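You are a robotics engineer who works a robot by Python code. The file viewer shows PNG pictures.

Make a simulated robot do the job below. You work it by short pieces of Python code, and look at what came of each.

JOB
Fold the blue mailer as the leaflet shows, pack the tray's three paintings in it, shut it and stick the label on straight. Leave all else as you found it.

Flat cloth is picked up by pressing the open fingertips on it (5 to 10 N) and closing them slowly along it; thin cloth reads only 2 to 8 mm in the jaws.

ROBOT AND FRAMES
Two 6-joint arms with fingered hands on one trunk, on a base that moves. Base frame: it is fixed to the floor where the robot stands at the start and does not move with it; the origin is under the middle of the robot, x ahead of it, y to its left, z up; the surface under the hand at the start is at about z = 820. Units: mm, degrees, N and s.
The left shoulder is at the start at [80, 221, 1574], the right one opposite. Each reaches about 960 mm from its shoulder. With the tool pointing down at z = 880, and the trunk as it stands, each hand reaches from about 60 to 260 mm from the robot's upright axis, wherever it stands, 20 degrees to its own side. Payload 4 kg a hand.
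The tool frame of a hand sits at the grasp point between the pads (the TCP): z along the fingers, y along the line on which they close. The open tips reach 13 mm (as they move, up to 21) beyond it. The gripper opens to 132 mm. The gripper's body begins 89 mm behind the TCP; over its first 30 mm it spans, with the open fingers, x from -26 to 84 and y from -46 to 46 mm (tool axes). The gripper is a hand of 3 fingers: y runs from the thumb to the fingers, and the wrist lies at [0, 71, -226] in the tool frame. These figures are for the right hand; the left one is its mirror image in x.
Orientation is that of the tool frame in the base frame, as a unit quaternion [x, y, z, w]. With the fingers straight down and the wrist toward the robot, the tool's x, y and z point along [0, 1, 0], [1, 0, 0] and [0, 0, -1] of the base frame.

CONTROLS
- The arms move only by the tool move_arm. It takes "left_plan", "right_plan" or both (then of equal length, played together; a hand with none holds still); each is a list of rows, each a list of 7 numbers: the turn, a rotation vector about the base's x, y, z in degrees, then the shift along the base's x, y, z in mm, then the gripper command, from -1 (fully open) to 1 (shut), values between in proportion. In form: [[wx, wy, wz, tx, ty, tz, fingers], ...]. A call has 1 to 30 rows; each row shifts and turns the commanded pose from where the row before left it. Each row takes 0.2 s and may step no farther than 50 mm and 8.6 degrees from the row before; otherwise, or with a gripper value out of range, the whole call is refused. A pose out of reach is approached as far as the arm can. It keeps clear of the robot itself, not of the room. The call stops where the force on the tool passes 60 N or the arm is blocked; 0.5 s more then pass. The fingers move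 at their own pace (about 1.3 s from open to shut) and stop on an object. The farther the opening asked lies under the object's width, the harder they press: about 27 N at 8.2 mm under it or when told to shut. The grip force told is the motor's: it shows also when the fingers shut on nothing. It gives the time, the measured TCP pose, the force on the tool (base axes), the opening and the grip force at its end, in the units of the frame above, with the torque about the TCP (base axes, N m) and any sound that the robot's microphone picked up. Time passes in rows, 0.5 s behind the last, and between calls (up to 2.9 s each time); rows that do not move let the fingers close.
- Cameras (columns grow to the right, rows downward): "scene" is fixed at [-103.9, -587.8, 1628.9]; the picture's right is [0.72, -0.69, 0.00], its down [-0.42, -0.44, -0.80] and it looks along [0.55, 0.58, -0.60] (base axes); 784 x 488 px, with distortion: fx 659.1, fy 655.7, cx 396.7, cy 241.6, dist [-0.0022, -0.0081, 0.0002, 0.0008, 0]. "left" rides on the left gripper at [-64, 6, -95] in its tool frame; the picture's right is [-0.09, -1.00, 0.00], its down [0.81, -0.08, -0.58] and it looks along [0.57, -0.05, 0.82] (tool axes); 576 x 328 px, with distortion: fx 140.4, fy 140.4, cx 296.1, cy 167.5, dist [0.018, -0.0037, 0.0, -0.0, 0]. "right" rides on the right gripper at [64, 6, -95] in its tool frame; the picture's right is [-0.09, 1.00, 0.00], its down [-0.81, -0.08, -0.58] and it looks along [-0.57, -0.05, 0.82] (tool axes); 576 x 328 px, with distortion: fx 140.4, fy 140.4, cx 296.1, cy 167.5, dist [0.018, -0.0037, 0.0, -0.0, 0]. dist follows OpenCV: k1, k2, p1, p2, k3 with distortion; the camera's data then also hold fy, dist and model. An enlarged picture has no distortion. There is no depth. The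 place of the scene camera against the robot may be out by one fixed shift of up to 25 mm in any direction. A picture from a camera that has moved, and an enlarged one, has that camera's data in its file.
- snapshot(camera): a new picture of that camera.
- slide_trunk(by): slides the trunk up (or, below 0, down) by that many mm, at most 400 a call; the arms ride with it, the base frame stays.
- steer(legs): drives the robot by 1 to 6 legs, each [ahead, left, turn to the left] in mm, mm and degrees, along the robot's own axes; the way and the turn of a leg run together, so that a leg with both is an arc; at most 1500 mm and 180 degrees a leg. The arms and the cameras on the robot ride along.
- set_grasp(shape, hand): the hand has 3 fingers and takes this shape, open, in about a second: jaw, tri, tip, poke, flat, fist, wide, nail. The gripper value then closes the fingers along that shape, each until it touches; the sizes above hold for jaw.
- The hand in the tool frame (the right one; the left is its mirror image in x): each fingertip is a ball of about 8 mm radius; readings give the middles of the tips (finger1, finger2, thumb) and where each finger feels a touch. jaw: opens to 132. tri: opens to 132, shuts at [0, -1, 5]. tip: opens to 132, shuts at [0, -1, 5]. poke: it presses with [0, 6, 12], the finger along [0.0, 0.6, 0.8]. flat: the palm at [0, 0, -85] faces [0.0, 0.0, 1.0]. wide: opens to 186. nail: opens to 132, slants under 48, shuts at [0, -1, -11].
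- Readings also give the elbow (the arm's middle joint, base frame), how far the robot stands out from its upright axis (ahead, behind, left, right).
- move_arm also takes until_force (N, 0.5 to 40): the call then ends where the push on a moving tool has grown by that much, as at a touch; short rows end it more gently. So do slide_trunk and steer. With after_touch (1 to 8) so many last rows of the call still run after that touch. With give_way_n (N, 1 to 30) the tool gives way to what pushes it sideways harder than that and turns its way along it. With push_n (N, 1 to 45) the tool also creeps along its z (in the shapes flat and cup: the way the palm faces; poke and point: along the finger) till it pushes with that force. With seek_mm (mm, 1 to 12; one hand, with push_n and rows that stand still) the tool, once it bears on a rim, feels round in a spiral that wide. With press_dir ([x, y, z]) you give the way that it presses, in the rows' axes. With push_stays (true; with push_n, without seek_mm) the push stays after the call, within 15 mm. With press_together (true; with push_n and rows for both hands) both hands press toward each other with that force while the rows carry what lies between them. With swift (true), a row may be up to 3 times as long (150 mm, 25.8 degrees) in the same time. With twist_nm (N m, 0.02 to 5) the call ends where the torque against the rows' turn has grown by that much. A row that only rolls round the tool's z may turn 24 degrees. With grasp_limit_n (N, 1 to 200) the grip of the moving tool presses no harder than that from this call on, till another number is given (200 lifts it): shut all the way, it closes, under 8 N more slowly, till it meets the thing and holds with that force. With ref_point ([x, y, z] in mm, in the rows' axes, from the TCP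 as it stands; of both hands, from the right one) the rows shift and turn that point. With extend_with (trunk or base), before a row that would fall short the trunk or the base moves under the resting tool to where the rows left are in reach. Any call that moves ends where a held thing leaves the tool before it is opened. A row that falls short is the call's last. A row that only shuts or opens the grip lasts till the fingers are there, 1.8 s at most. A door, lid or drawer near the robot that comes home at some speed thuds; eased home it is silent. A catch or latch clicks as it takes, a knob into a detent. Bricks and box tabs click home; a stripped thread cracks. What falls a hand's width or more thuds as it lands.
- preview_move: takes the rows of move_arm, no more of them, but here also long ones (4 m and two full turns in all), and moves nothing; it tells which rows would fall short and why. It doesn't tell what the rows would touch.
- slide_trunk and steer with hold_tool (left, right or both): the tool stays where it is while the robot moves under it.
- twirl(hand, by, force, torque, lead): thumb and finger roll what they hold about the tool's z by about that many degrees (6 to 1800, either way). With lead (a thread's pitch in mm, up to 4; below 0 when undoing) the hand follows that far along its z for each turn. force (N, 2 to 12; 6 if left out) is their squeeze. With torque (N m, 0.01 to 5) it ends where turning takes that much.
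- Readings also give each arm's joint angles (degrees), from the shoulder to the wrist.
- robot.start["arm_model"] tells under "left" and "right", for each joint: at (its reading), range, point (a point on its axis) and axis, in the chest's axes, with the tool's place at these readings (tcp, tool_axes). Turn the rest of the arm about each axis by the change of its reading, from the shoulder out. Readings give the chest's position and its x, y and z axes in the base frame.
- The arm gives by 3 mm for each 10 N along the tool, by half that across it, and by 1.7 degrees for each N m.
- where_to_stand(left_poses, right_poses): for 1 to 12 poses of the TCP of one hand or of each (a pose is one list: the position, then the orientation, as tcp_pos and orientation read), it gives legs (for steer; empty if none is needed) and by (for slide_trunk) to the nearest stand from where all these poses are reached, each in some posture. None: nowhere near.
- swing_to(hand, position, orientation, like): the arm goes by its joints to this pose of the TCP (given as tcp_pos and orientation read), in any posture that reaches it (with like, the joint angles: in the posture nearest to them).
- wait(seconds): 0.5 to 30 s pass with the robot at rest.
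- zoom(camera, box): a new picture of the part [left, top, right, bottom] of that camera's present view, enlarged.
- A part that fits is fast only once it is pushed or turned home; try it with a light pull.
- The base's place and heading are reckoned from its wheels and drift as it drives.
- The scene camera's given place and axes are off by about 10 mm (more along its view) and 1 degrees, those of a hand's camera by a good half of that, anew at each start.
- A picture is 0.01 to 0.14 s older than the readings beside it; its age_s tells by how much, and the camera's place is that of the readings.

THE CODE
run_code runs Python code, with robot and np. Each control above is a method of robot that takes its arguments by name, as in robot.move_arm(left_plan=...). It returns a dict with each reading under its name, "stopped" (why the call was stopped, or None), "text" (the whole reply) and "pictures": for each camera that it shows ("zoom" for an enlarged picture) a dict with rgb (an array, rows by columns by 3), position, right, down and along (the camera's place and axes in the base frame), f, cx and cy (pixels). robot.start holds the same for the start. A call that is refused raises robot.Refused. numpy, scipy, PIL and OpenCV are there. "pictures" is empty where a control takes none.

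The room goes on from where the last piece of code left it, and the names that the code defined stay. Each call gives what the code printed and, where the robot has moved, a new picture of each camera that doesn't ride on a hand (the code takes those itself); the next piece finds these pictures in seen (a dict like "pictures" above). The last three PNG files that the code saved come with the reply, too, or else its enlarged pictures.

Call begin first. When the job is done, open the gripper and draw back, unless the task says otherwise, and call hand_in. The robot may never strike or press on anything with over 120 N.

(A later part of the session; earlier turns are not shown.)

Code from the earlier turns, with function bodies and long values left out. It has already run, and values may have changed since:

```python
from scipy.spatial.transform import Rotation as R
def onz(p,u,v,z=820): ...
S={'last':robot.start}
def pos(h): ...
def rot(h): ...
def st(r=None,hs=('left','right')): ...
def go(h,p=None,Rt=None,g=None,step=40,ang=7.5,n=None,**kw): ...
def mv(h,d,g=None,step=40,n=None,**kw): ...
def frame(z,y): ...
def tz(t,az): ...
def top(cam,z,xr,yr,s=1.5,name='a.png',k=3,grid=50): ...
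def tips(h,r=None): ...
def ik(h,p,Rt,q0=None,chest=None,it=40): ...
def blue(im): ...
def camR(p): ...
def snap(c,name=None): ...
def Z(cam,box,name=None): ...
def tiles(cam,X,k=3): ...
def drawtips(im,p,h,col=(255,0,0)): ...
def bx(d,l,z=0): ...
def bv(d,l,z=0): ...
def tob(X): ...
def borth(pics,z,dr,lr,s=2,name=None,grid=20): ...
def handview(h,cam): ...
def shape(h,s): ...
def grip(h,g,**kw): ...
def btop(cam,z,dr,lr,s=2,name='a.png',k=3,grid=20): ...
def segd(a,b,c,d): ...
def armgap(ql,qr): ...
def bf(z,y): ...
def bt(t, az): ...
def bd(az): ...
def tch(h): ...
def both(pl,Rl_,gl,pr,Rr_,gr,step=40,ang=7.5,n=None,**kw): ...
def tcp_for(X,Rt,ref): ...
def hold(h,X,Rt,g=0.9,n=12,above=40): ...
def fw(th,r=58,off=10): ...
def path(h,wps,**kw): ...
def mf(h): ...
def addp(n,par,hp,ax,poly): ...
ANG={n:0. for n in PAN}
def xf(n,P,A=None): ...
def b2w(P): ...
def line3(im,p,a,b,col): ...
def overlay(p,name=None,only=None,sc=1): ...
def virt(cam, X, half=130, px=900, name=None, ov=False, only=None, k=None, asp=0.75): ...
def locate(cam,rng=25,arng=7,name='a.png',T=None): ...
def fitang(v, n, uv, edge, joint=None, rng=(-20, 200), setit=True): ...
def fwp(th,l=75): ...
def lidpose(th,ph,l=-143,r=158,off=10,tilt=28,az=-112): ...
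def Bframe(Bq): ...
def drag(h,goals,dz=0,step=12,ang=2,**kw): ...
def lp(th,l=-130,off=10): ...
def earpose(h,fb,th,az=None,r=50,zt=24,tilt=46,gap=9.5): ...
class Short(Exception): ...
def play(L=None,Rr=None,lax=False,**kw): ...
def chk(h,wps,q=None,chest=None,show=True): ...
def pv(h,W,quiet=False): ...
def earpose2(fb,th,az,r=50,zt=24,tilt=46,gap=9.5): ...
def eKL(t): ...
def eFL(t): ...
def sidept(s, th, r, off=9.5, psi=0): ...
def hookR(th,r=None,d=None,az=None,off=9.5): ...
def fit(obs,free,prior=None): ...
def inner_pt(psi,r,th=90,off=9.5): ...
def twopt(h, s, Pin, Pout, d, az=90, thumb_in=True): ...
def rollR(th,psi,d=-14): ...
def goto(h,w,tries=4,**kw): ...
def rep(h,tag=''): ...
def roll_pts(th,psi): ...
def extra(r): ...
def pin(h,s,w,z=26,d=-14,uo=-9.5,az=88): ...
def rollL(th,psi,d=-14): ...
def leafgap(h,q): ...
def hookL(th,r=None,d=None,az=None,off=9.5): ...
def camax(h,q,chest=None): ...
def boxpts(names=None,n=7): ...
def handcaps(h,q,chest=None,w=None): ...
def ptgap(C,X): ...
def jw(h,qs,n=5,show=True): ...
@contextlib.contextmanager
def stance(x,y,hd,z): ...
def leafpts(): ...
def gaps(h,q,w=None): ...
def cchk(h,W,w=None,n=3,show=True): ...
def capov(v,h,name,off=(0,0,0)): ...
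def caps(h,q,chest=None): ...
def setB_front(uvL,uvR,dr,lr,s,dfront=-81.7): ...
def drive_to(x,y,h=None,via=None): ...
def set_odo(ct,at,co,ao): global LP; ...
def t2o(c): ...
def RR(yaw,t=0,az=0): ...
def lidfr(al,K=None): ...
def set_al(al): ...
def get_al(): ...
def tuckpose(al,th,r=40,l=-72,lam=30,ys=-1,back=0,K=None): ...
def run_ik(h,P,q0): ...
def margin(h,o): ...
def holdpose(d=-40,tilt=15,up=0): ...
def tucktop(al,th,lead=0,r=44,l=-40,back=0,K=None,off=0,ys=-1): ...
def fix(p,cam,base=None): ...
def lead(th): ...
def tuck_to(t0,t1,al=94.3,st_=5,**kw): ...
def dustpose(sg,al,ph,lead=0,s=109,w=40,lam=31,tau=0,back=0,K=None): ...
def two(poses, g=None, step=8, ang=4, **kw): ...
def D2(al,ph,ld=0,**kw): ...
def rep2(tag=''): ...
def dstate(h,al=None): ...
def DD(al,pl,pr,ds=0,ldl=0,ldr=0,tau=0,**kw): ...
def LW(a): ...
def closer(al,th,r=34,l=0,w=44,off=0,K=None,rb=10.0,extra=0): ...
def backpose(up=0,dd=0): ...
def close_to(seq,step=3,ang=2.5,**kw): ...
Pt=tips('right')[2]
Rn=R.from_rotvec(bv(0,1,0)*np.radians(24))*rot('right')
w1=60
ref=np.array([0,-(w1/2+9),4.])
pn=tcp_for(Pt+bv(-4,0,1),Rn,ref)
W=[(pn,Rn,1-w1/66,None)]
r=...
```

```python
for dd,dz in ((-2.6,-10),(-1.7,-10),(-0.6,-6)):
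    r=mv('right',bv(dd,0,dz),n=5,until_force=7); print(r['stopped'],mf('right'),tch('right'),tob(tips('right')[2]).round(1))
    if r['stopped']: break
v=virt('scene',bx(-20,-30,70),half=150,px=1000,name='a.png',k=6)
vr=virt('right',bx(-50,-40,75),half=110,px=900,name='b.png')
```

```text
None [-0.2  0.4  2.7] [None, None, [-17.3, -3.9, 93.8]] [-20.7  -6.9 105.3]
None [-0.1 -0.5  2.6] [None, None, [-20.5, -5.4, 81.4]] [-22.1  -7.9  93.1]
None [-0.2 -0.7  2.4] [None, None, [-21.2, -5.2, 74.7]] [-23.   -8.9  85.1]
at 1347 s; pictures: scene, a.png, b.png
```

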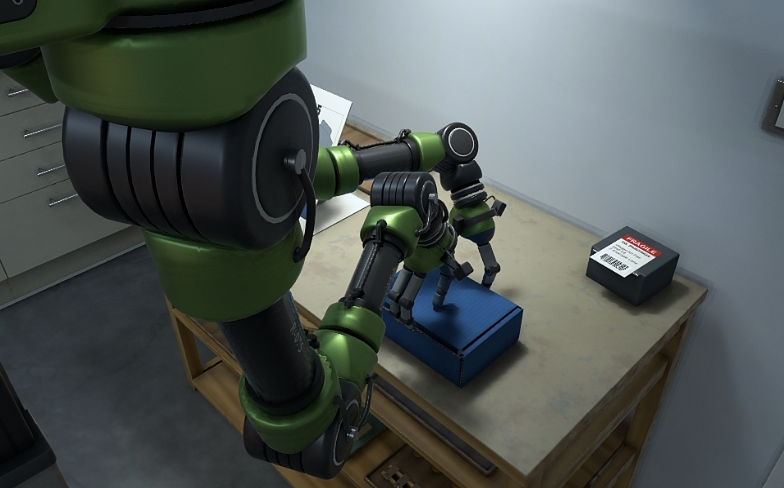

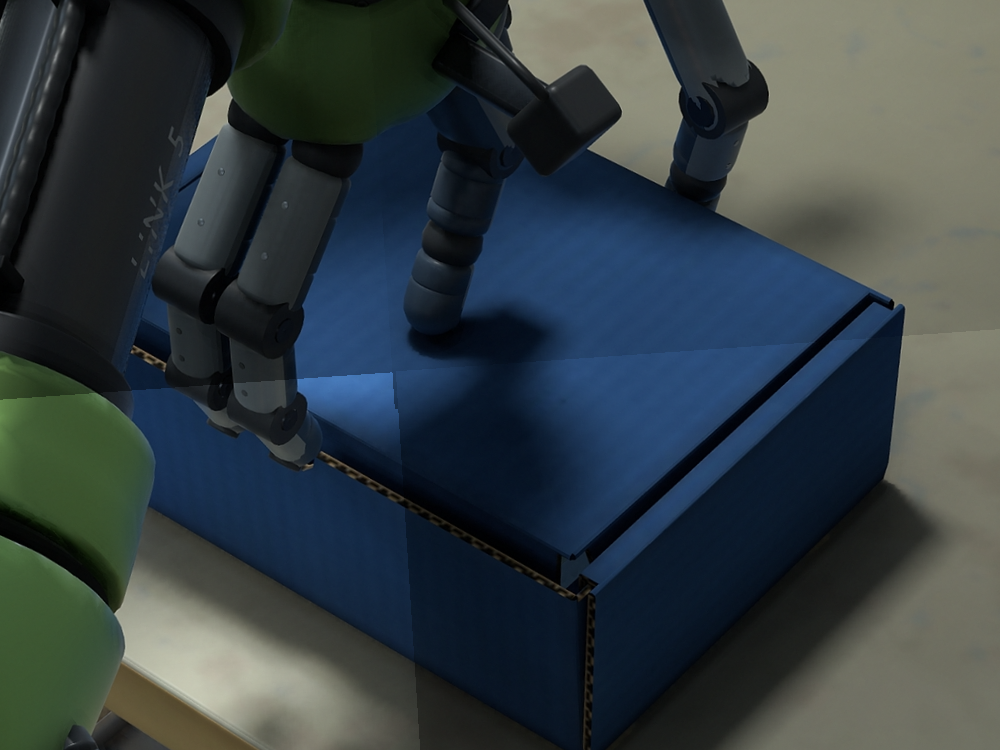

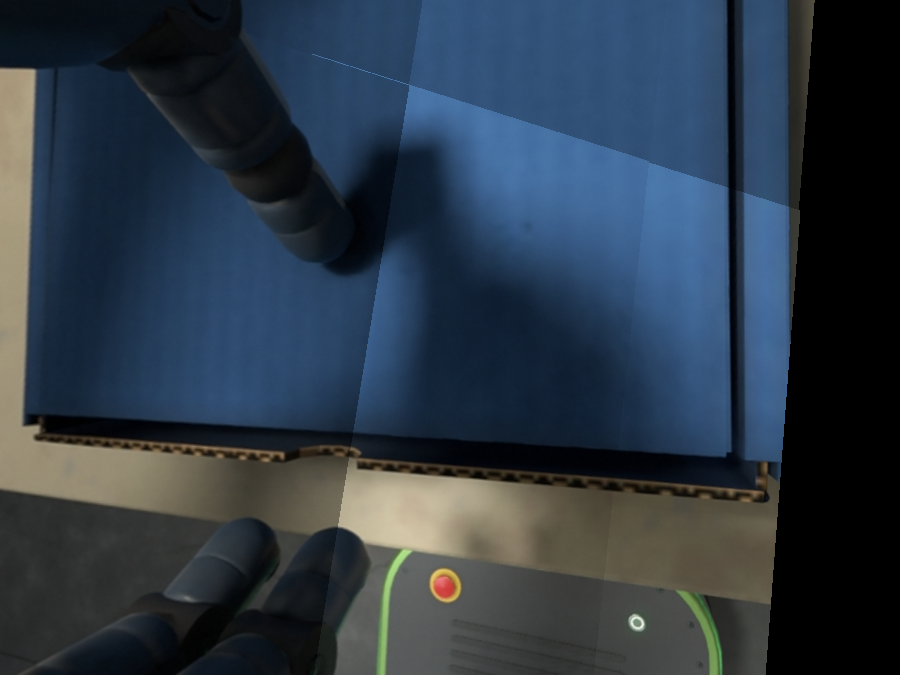

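```python
for i in range(5):
    r=mv('right',[0,0,-1.5],n=2,until_force=5); f=mf('right'); print(r['stopped'] and 'stop',f,tch('right'),tob(tips('right')[2]).round(1))
    if r['stopped'] or f[2]>6.5: break
v=virt('scene',bx(-20,-30,70),half=150,px=1000,name='a.png',k=6)
for i in range(4):
    r=mv('right',[0,0,3],n=3); print('up',mf('right'),tch('right'),tob(tips('right')[2]).round(1))
v=virt('scene',bx(-20,-30,70),half=150,px=1000,name='b.png',k=6)
```

```text
None [-0.4  0.7  2.2] [None, None, [-20.5, -4.8, 74.2]] [-23.2  -7.2  85.3]
None [ 0.6 -0.1  0.8] [None, None, [-20.4, -2.0, 73.2]] [-22.   -8.   83.2]
None [0.4 0.2 2.4] [None, None, [-21.5, -5.2, 70.4]] [-24.7  -8.8  80.3]
None [-1.  -0.3  2.9] [None, None, [-21.6, -4.0, 70.9]] [-23.1  -7.4  81.3]
None [-1.1 -0.8  6.5] [None, None, [-20.7, -5.0, 71.2]] [-23.5  -7.3  81.3]
up [-1.3 -0.4  3.4] [None, None, [-20.0, -4.2, 70.6]] [-23.1  -6.8  80.2]
up [-0.  0. -0.] None [-23.1  -6.8  84.1]
up [ 0.1 -0.3 -0.3] None [-22.   -8.2  85.5]
up [-0.  0.  0.] None [-23.9  -7.6  89.9]
at 1360 s; pictures: scene, a.png, b.png
```

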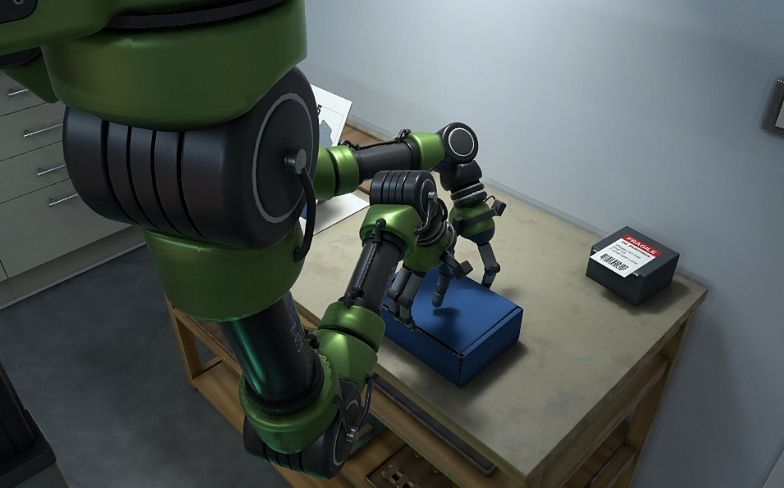

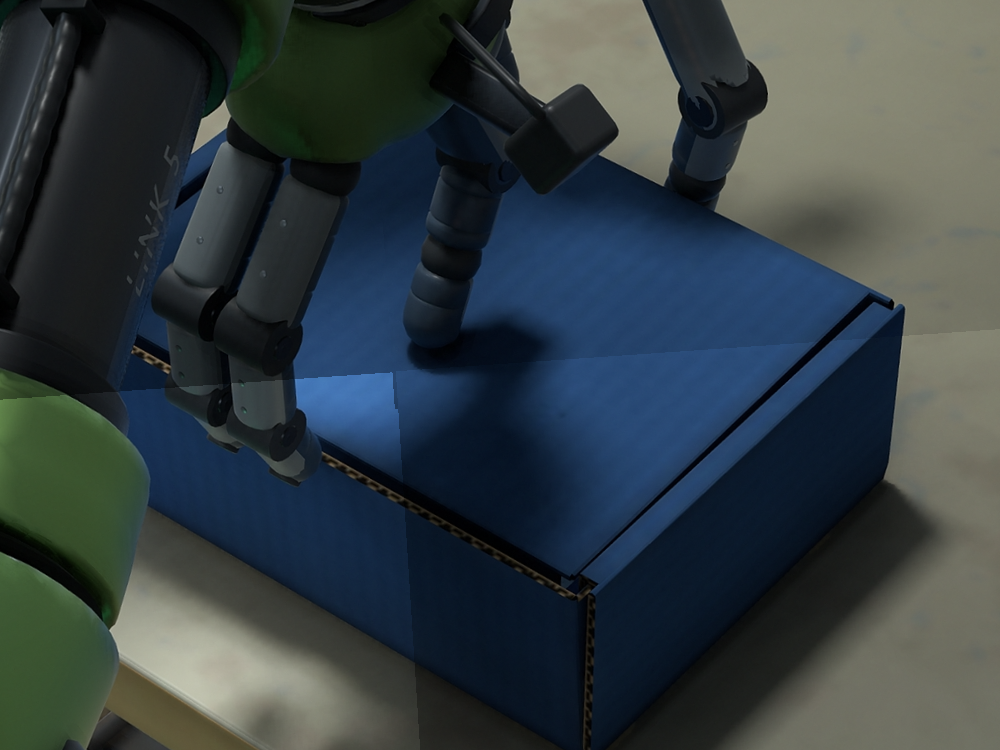

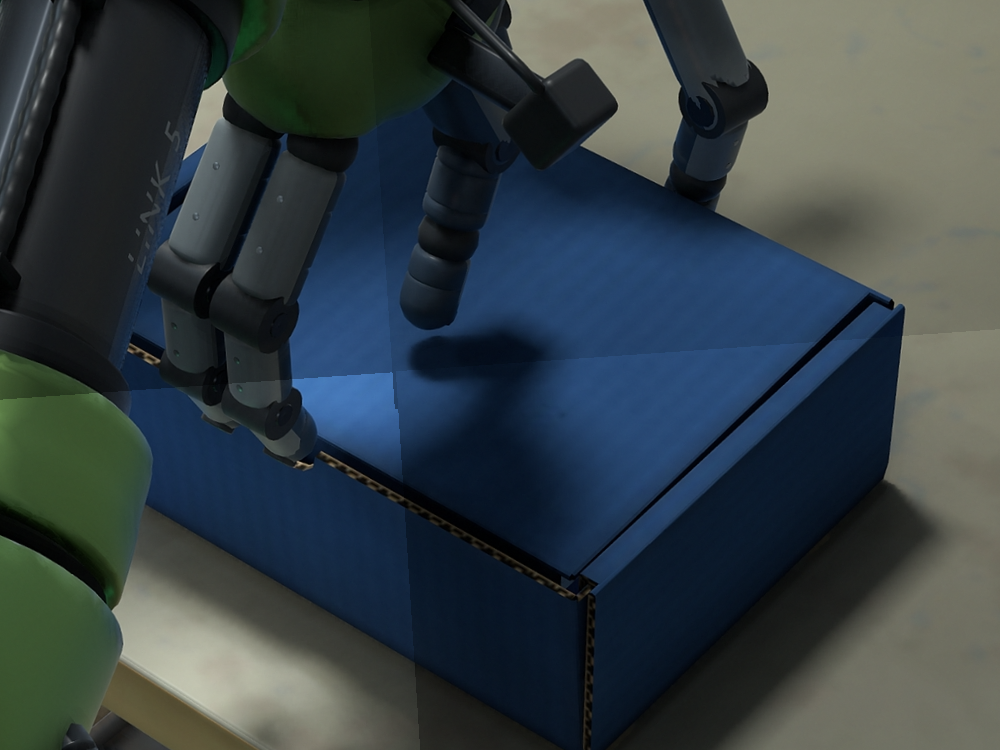

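```python
set_al(-1.5); ANG.update(T=88,DL=90,DR=90)
mv('right',bv(-20,-20,70),step=25)
mv('left',bv(10,0,25),step=8); mv('left',bv(-10,30,100),step=25)
go('left',bx(20,130,200),bf(bt(10,-90),bd(90)),g=0.9,step=35)
go('right',bx(-20,-150,170),R.from_euler('z',-15,degrees=True)*rot('right'),g=0.3,step=35)
st()
Tl=btop('left',74,(-120,120),(-140,140),s=3.5,name='a.png',k=3,grid=20)
dc=t2o((858,-155))
v=virt('scene',np.r_[dc,880],half=90,px=1000,name='b.png',k=6)
```

```text
left [ 524.    89.9 1020.7] y [0.01, 0.98, -0.18] z [-0.0, -0.18, -0.98] F [0.0, 0.7, 0.9] w 7.0 g 0.1 J [0.8, 19.5, 0.0, 99.5, 53.2, -106.7, 114.1]
right [ 481.4 -188.5  985.5] y [-0.95, 0.28, 0.13] z [-0.12, 0.03, -0.99] F [-0.1, 0.0, 0.8] w 46.8 g 0.1 J [-9.4, 11.1, 0.0, 109.4, -12.1, -89.8, -161.1]
t 1370.2 stopped None []
at 1370 s; pictures: scene, a.png, b.png
```

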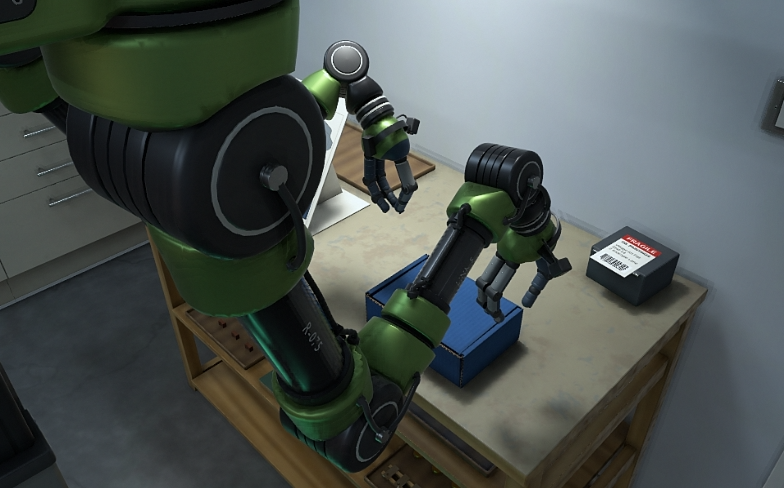

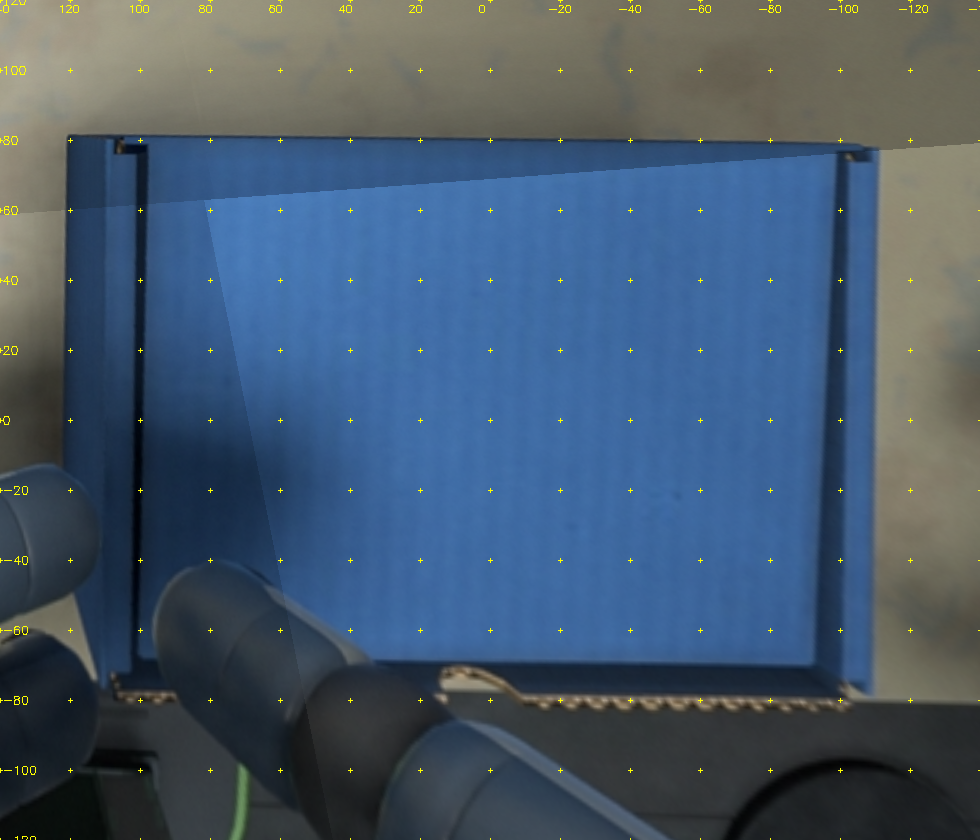

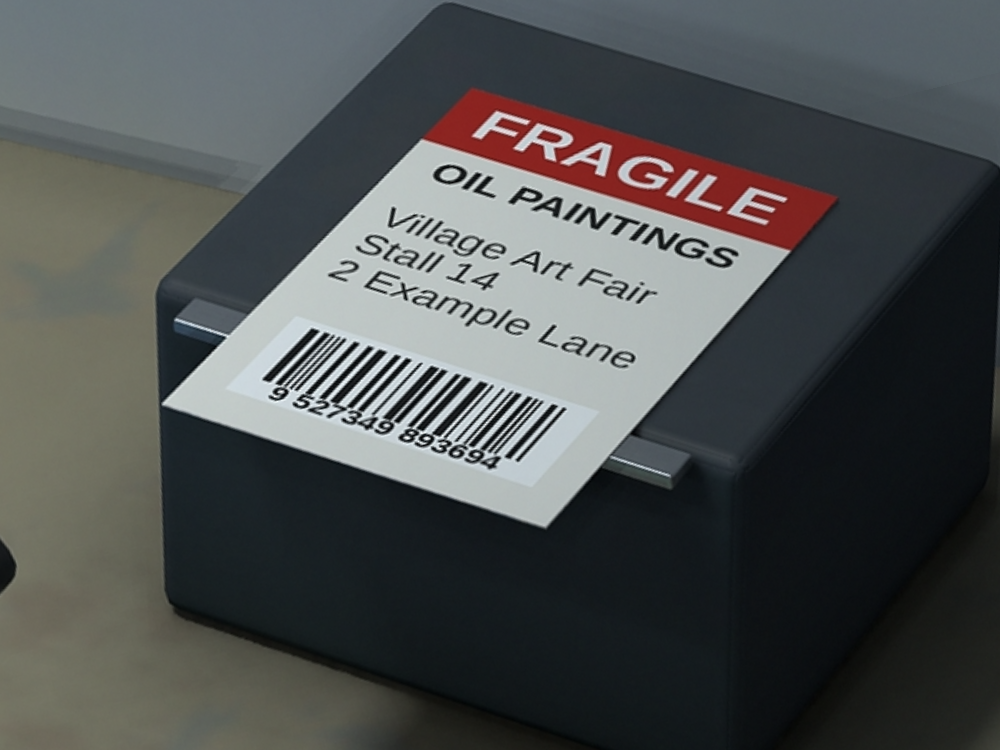

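```python
for uv in [(163,404),(547,526),(838,197),(474,88)]: print('label',onz(v,*uv,896.4).round(1))
for uv in [(175,320),(671,476),(690,452)]: print('plate',onz(v,*uv,895.5).round(1))
LN=(onz(v,163,404,896.4)+onz(v,547,526,896.4))/2; LF=(onz(v,838,197,896.4)+onz(v,474,88,896.4))/2
eL=(LF-LN)/np.linalg.norm(LF-LN); azL=np.degrees(np.arctan2(eL[1],eL[0])); print(LN,azL,np.linalg.norm(LF-LN))
def labpose(back=0,up=0,gam=12,ins=9):
    Rt=frame(tz(90-gam,azL),[0,0,1]); return tcp_for(LN+eL*(ins-back)+[0,0,up],Rt,(0,-0.5,4.5)),Rt
cp=S['last']['chest position']; hd=S['last']['robot x, y, heading'][2]
for dx,zc in ((0,1440),(0,1370),(70,1440),(70,1400)):
    with stance(cp[0]+dx,cp[1],hd,zc):
        o=run_ik('right',[labpose(70,30),labpose(30),labpose()],[0,40,0,50,0,-50,0])
        print(dx,zc,[(q.round().astype(int).tolist(),round(e),ptgap(caps('right',q),boxpts())) for q,e in o])
```

```text
label [ 780.4 -161.7  896.4]
label [ 769.7 -236.9  896.4]
label [ 882.5 -252.9  896.4]
label [ 893.8 -178.   896.4]
plate [ 806.  -153.5  895.5]
plate [ 791.8 -251.8  895.5]
plate [ 799.6 -252.6  895.5]
[ 775.  -199.3  896.4] -8.113930940247728 114.27212750218324
0 1440 [([-10, 18, 0, 70, -12, -51, 20], 0, (18, 'palm')), ([-9, 27, 0, 50, -13, -41, 21], 0, (15, 'palm')), ([-9, 35, 0, 37, -14, -36, 22], 0, (38, 'w2'))]
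0 1370 [([-10, 17, 0, 82, -11, -63, 17], 0, (18, 'palm')), ([-9, 24, 0, 67, -11, -55, 17], 0, (15, 'palm')), ([-9, 30, 0, 58, -11, -51, 17], 0, (38, 'w2'))]
70 1440 [([-12, 6, 0, 85, -12, -55, 20], 0, (18, 'palm')), ([-10, 13, 0, 71, -12, -48, 20], 0, (15, 'palm')), ([-9, 19, 0, 63, -12, -46, 20], 0, (38, 'w2'))]
70 1400 [([-12, 6, 0, 92, -11, -62, 19], 0, (18, 'palm')), ([-10, 13, 0, 79, -11, -55, 19], 0, (15, 'palm')), ([-9, 17, 0, 72, -11, -53, 18], 0, (38, 'w2'))]
at 1370 s; pictures: none, as the robot has not moved
```

```python
def labpose(back=0,up=0,gam=15,ins=9):
    Rt=frame(tz(90-gam,azL),[0,0,1]); return tcp_for(LN+eL*(ins-back)+[0,0,up],Rt,(0,-0.5,4.5)),Rt
go('left',bx(0,190,190),rot('left'),step=35)
qa,e=ik('right',*labpose(55,90),[-9,15,0,85,-12,-60,20]); print(qa,e)
WR=jw('right',[[-2,12,0,108,-12,-82,-80],[-6,14,0,98,-12,-70,-20],qa],n=3)
if pv('right',WR):
    WR=[(p,Rt,0.55,None) for p,Rt,_,_ in WR]
    for i in (0,3,6): path('right',WR[i:i+3],step=35,ang=7)
    go('right',*labpose(38,25),step=15)
pl=LN+eL*50
top('right',896.4,(pl[0]-80,pl[0]+90),(pl[1]-80,pl[1]+80),s=5,name='a.png',k=4,grid=20)
vr=virt('right',LN+eL*20,half=80,px=900,name='b.png')
print(pl)
```

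```text
[ -9.8  21.1   0.   77.   -9.3 -64.3  16.1] 0.04227964236335468
[ 511. -173.  995.] [ 0.1  0.3 -0.9] (505, 'tips') (89, 'f')
[ 556. -172. 1016.] [ 0.3  0.5 -0.8] (482, 'tips') (110, 'f')
[ 602. -192. 1045.] [ 0.6  0.5 -0.6] (495, 'tips') (143, 'th')
[ 636. -187. 1056.] [ 0.8  0.4 -0.5] (493, 'tips') (154, 'th')
[ 665. -189. 1065.] [ 0.9  0.3 -0.3] (504, 'tips') (152, 'cam')
[ 686. -197. 1071.] [ 1.   0.2 -0.2] (509, 'cam') (155, 'cam')
[ 704. -195. 1046.] [ 1.   0.1 -0.2] (490, 'cam') (137, 'palm')
[ 717. -193. 1018.] [ 1.  -0.  -0.2] (476, 'cam') (110, 'palm')
[ 725. -192.  988.] [ 1.  -0.1 -0.3] (465, 'cam') (84, 'palm')
every row is in reach
[ 824.5 -206.4  896.4]
at 1384 s; pictures: scene, a.png, b.png
```

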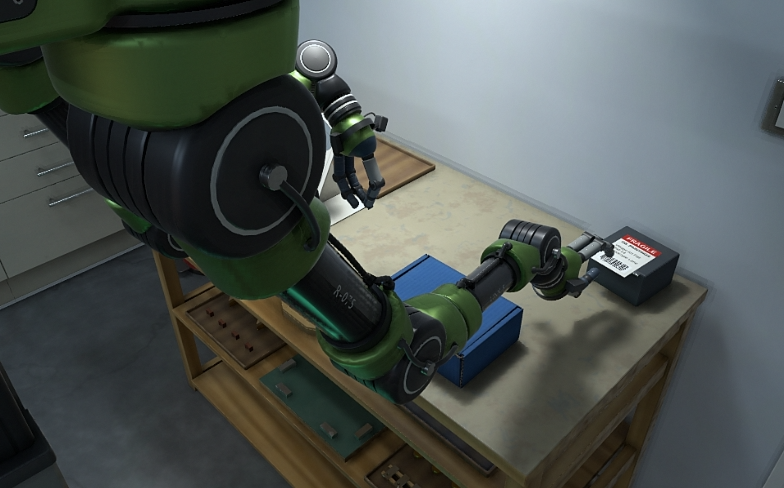

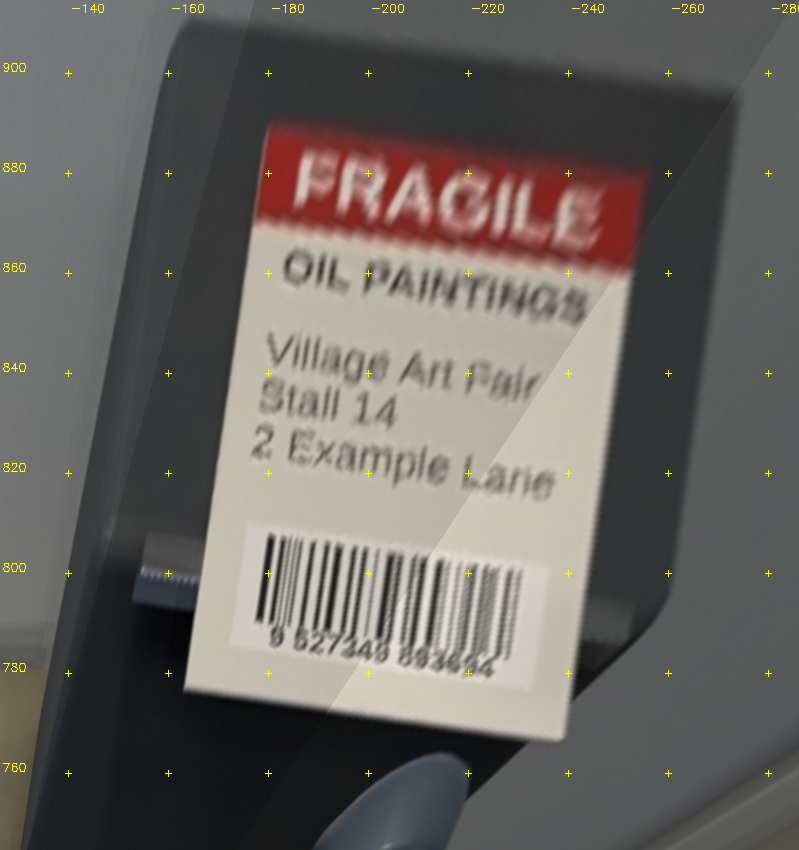

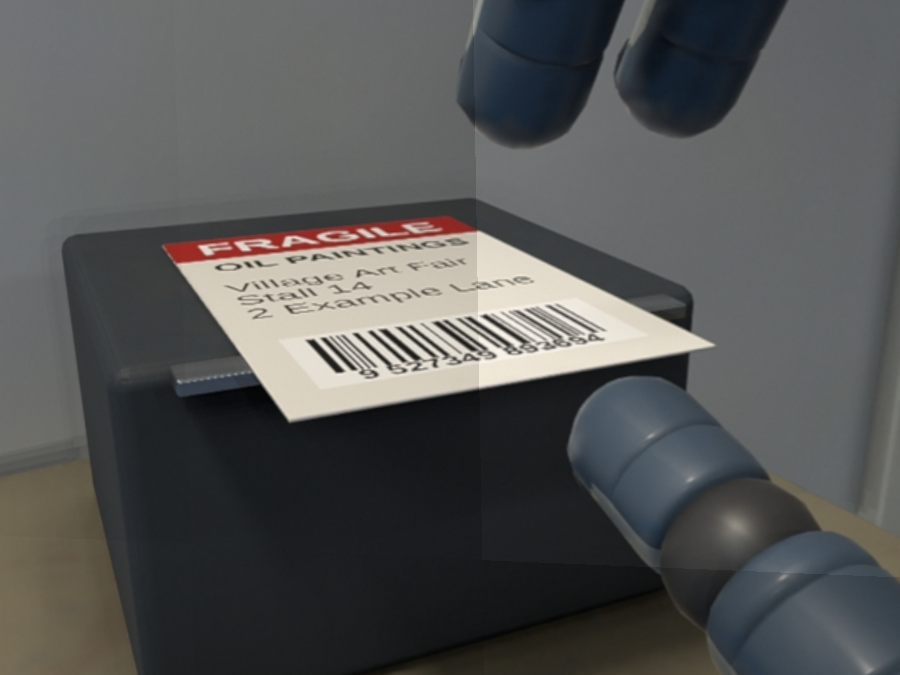

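```python
LN=np.array([772,-201.2,896.8]); azL=-8.3; eL=bd(azL)
go('right',*labpose(25,0,ins=11),step=8)
r=go('right',*labpose(0,0,ins=11),step=3,until_force=2); print(r['stopped'],mf('right'))
vr=virt('right',LN+eL*20,half=70,px=800,name='b.png')
grip('right',1.0,grasp_limit_n=12); play(Rr=[[0]*6+[1.0]]*2)
print(mf('right'),S['last']['right_grip_width'],S['last']['right_grasp_force'],S['last'].get('right_touch'),S['last']['right_wrist_torque'])
vr=virt('right',LN+eL*20,half=70,px=800,name='c.png')
v=virt('scene',LN+eL*30,half=100,px=900,name='a.png',k=6)
```

```text
None [ 0.1 -0.2  0.4]
[0.4 0.3 0.4] 0.0 11.7 [[11.9, 0.4, 5.5], [-11.9, 1.5, 5.5], [-0.7, -1.6, 2.4]] [-0.03, -0.1, -0.01]
at 1392 s; pictures: scene, b.png, c.png, a.png
```

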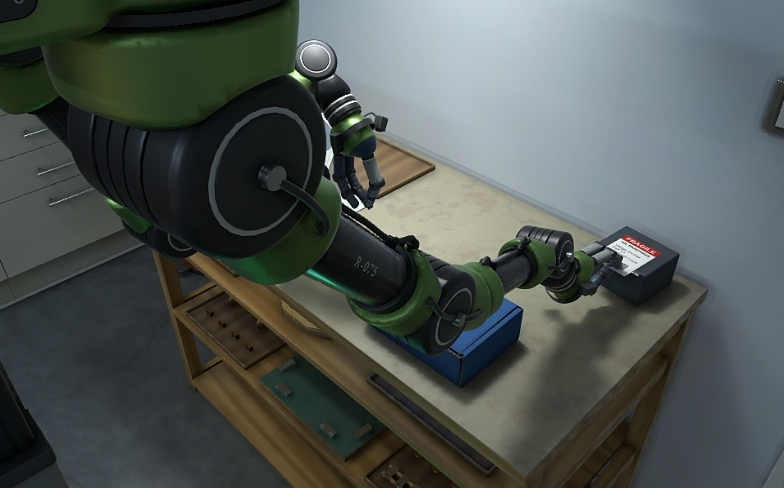

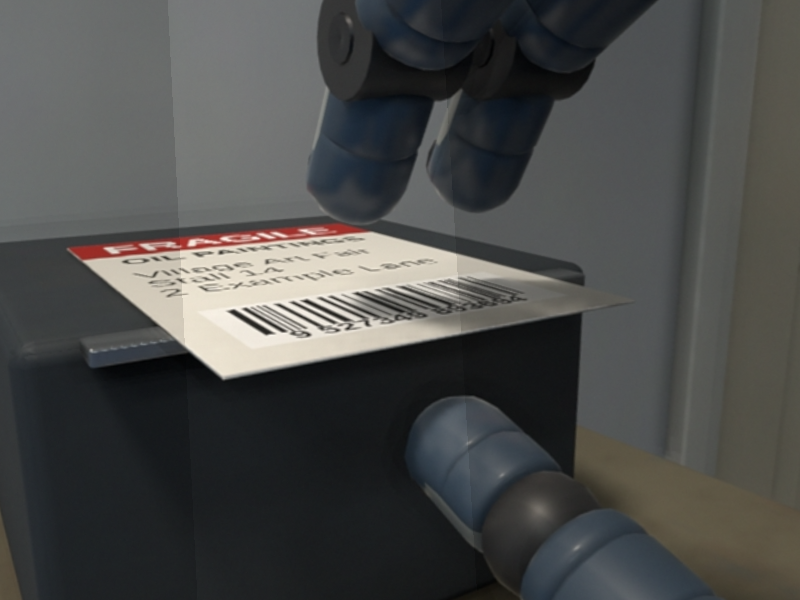

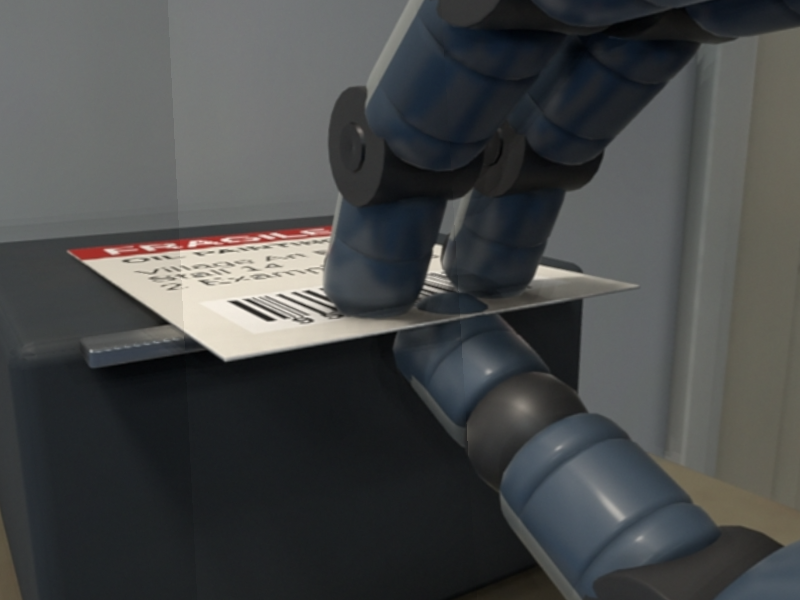

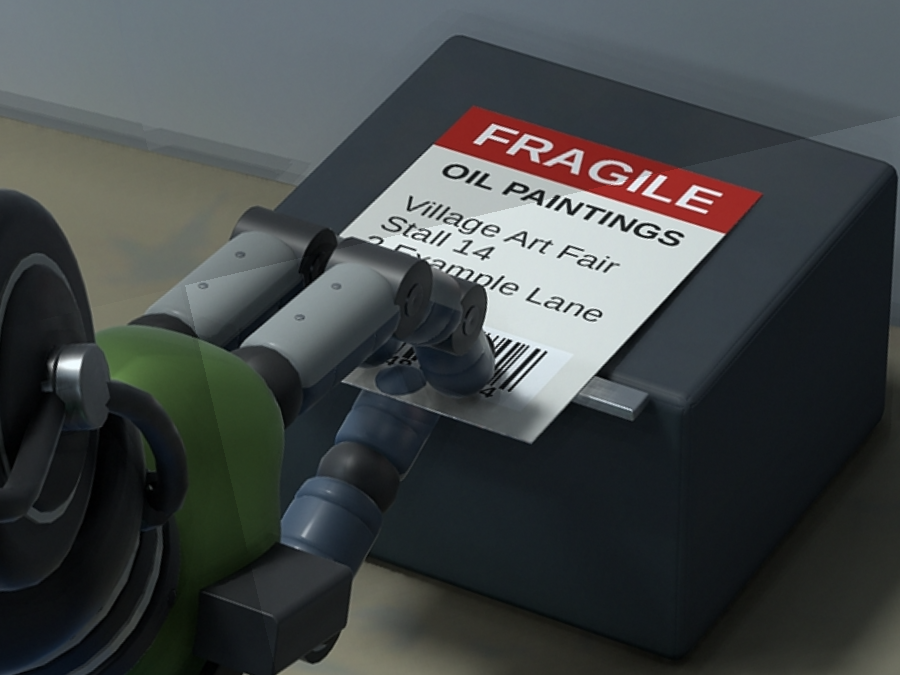

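```python
r=mv('right',-eL*12+[0,0,3],n=8,until_force=6); print(r['stopped'],mf('right'),S['last'].get('right_touch'),S['last']['right_wrist_torque'])
vr=virt('right',LN+eL*20,half=70,px=800,name='c.png')
v=virt('scene',LN+eL*30,half=100,px=900,name='a.png',k=6)
```

```text
None [ 0.2 -0.4  0.1] [[11.5, 1.0, 6.1], [-11.9, 0.6, 6.2], [0.7, 0.1, 1.6]] [-0.01, -0.05, 0.0]
at 1395 s; pictures: scene, c.png, a.png
```

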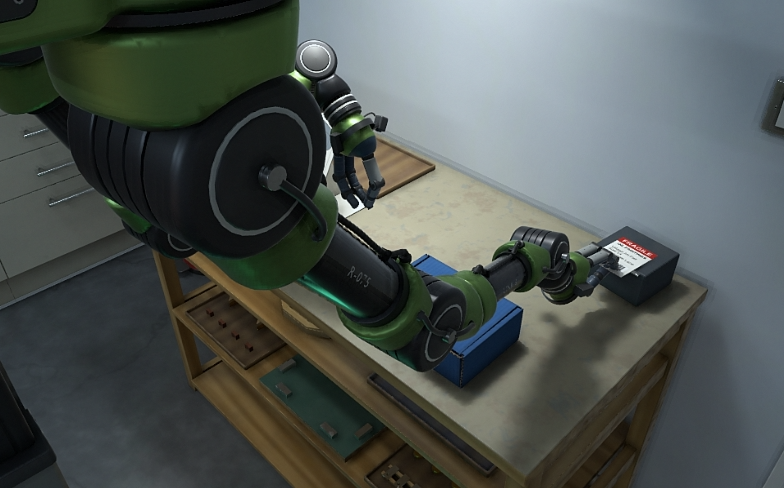

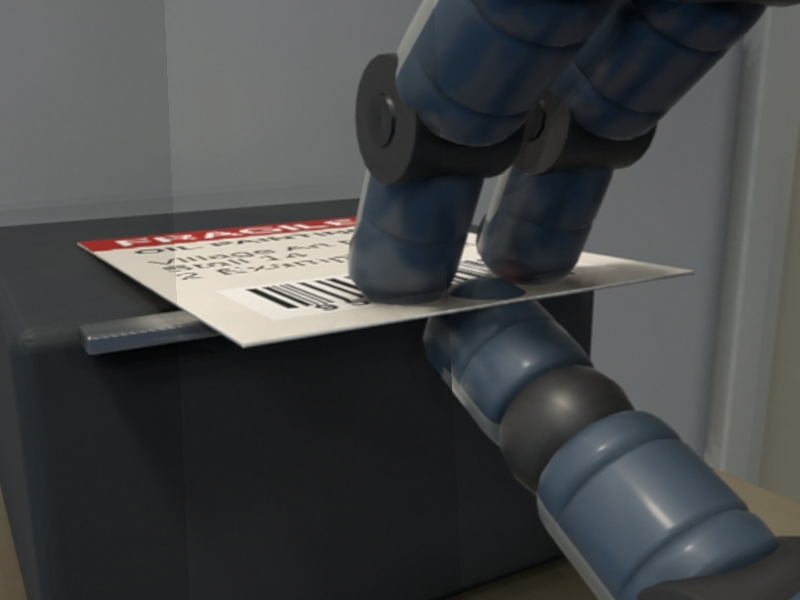

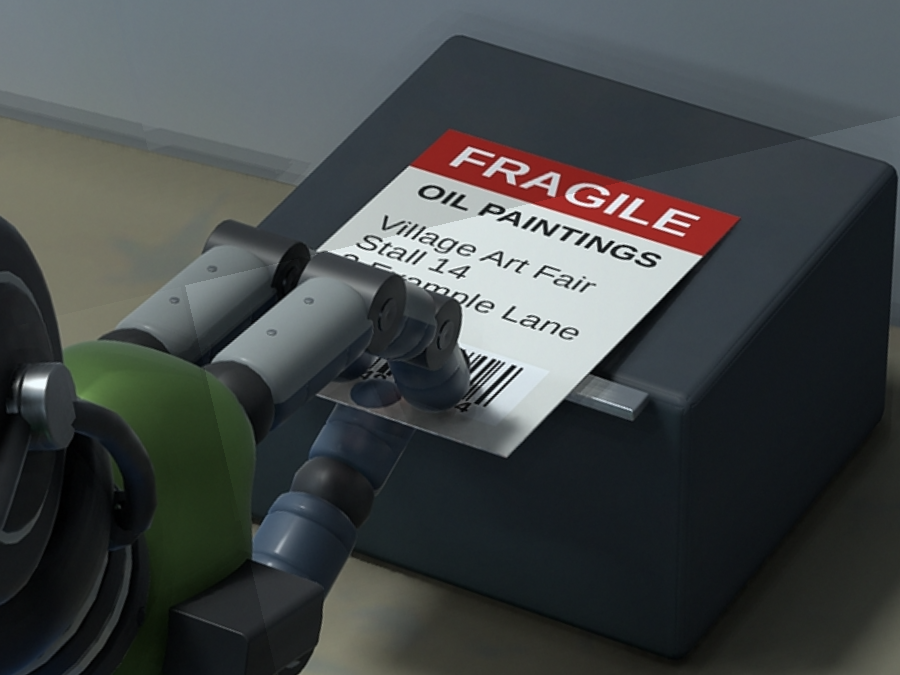

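```python
r=mv('right',-eL*10+[0,0,25],n=8); print(r['stopped'],mf('right'),S['last'].get('right_touch'))
r=mv('right',-eL*25+[0,0,35],n=8); print(r['stopped'],mf('right'),S['last'].get('right_touch'))
pc=pos('right')+eL*45
vr=virt('right',pc+[0,0,-8],half=85,px=900,name='c.png')
v=virt('scene',pc,half=100,px=900,name='a.png',k=6)
```

```text
None [-0.1  0.   0.1] [[12.7, 1.3, 3.8], [-11.4, -0.4, 3.9], [-0.2, 0.5, 3.3]]
None [-0.2  0.1 -0.4] [[12.7, 0.1, 4.4], [-12.0, -0.7, 4.0], [0.3, -0.4, 3.2]]
at 1400 s; pictures: scene, c.png, a.png
```

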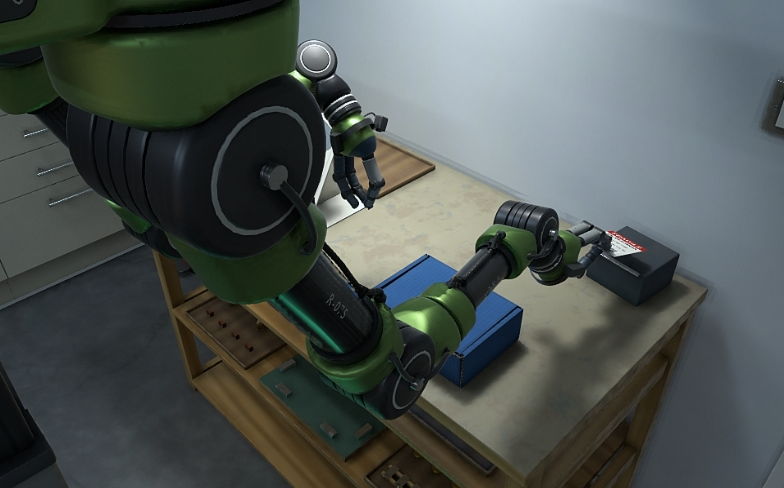

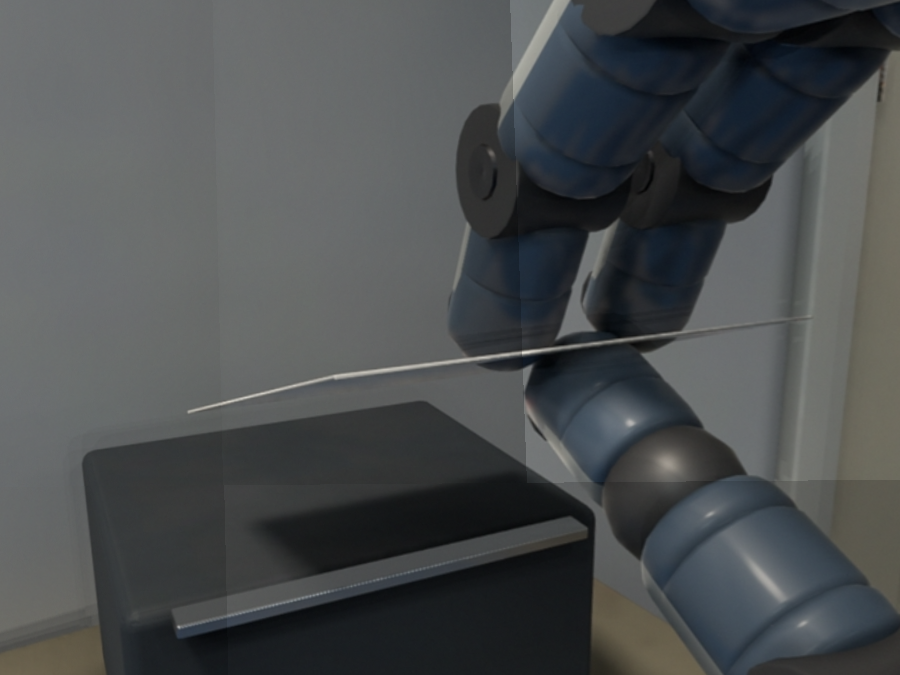

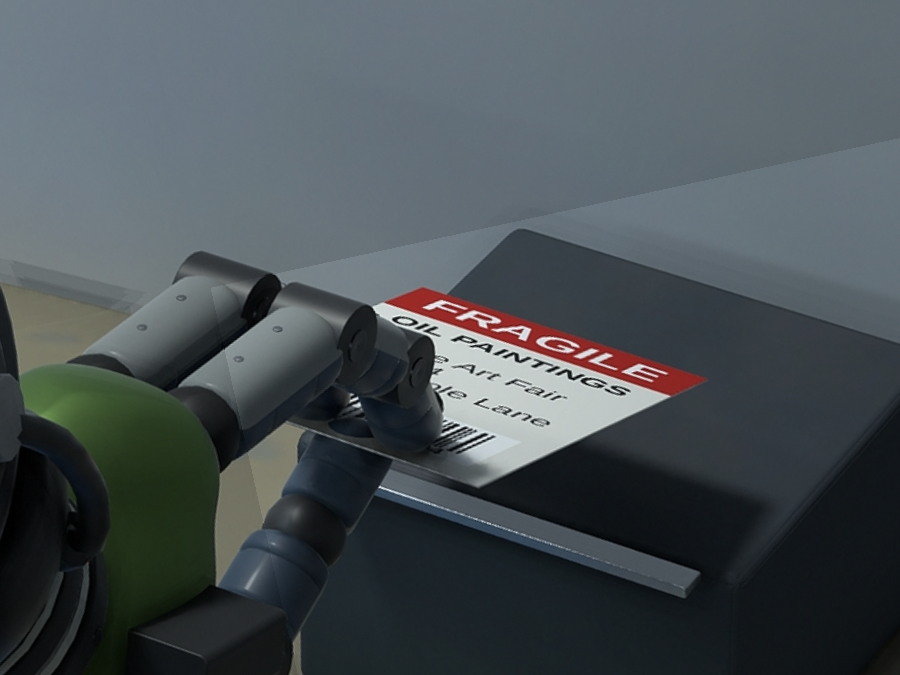

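```python
def lab_hand(beta,h,dfar=59,l=-20,rel=3.4,yaw=0,Lp=106):
    # label tilted by beta (far end down), far edge h above z=73.5
    b=np.radians(beta); e=np.array([np.cos(b)*np.cos(np.radians(yaw)),np.cos(b)*np.sin(np.radians(yaw)),-np.sin(b)])
    P=np.array([dfar,l,73.5+h])-e*Lp; Rt=bf(bt(90-(beta-rel),yaw),[0,0,1]); return tcp_for(bx(*P),Rt,(0,0,4)),Rt
W=[(np.array([640,-160,1010.]),frame(tz(70,-5),[0,0,1]),1.0,None),(*lab_hand(27,60),1.0,None),(*lab_hand(27,18),1.0,None)]
_=cchk('right',W,w=0,n=2)
o=run_ik('right',[w[:2] for w in W]+[lab_hand(16,0,rel=-14)],S['last']['right_joint angles']); print([(q.round().tolist(),round(e)) for q,e in o]); print([armgap(S['last']['left_joint angles'],q) for q,e in o])
print(pv('right',W))
```

```text
[ 685. -177.  986.] [-11.  16.   0.  86.  -9. -70.  15.] 0.0 ((422, 'cam'), (68, 'th'), 255)
[ 640. -160. 1010.] [-13.  11.   0.  98.  -8. -80.  15.] 0.0 ((415, 'cam'), (70, 'th'), 300)
[ 552. -111. 1007.] [-22.   0.   0. 111. -10. -85.  20.] 0.0 ((395, 'cam'), (71, 'th'), 387)
[ 465.  -62. 1003.] [-34.  -8.   0. 121. -13. -89.  28.] 0.0 ((393, 'cam'), (68, 'th'), 475)
[465. -62. 982.] [-34.  -9.   0. 118. -13. -86.  29.] 0.0 ((387, 'cam'), (47, 'th'), 475)
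[465. -62. 961.] [-34. -10.   0. 115. -13. -82.  30.] 0.0 ((382, 'cam'), (27, 'th'), 475)
[([-13.0, 11.0, 0.0, 98.0, -8.0, -80.0, 15.0], 0), ([-34.0, -8.0, 0.0, 121.0, -13.0, -89.0, 28.0], 0), ([-34.0, -10.0, 0.0, 115.0, -13.0, -82.0, 30.0], 0), ([-33.0, -9.0, 0.0, 111.0, -10.0, -85.0, 29.0], 0)]
[(196, 'palm', 'wrist'), (154, 'palm', 'cam'), (154, 'elbow', 'wrist'), (157, 'elbow', 'wrist')]
every row is in reach
True
at 1400 s; pictures: scene
```

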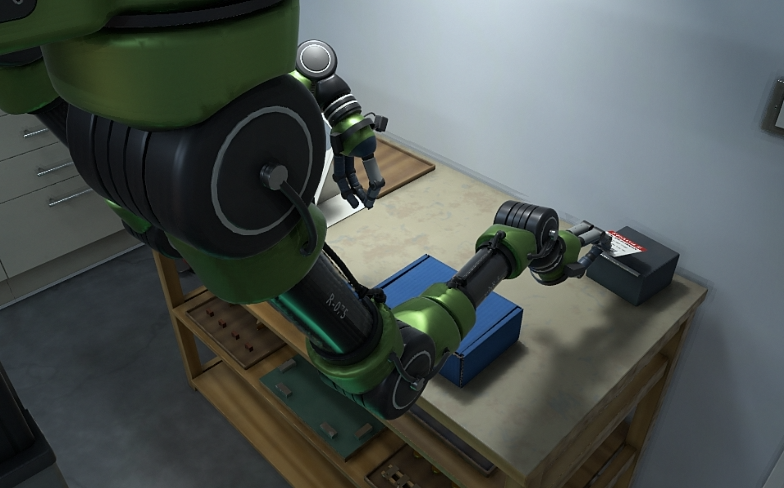

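```python
r=path('right',W,step=18,ang=4); print(r['stopped'],S['last'].get('right_touch'))
Rv=bf(bt(0,0),bd(90))
WLv=[(bx(40,60,200),Rv,-1.0,None),(bx(45,-10,175),Rv,-1.0,None)]
o=run_ik('left',[w[:2] for w in WLv],S['last']['left_joint angles']); print([(q.round().tolist(),round(e),armgap(q,S['last']['right_joint angles'])) for q,e in o])
if pv('left',WLv): path('left',WLv,step=25,ang=5)
vl=virt('left',bx(10,-10,85),half=150,px=1100,name='b.png')
v=virt('scene',bx(10,-20,90),half=140,px=1000,name='a.png',k=6)
vr=virt('right',bx(10,-20,100),half=110,px=900,name='c.png')
```

```text
None [[12.6, -0.2, 4.8], [-10.8, 0.1, 3.5], [-0.1, 0.2, 2.6]]
[([-11.0, 26.0, 0.0, 92.0, 40.0, -102.0, 119.0], 0, (85, 'elbow', 'wrist')), ([-18.0, 29.0, 0.0, 83.0, 37.0, -94.0, 120.0], 0, (58, 'elbow', 'wrist'))]
every row is in reach
at 1408 s; pictures: scene, b.png, a.png, c.png
```

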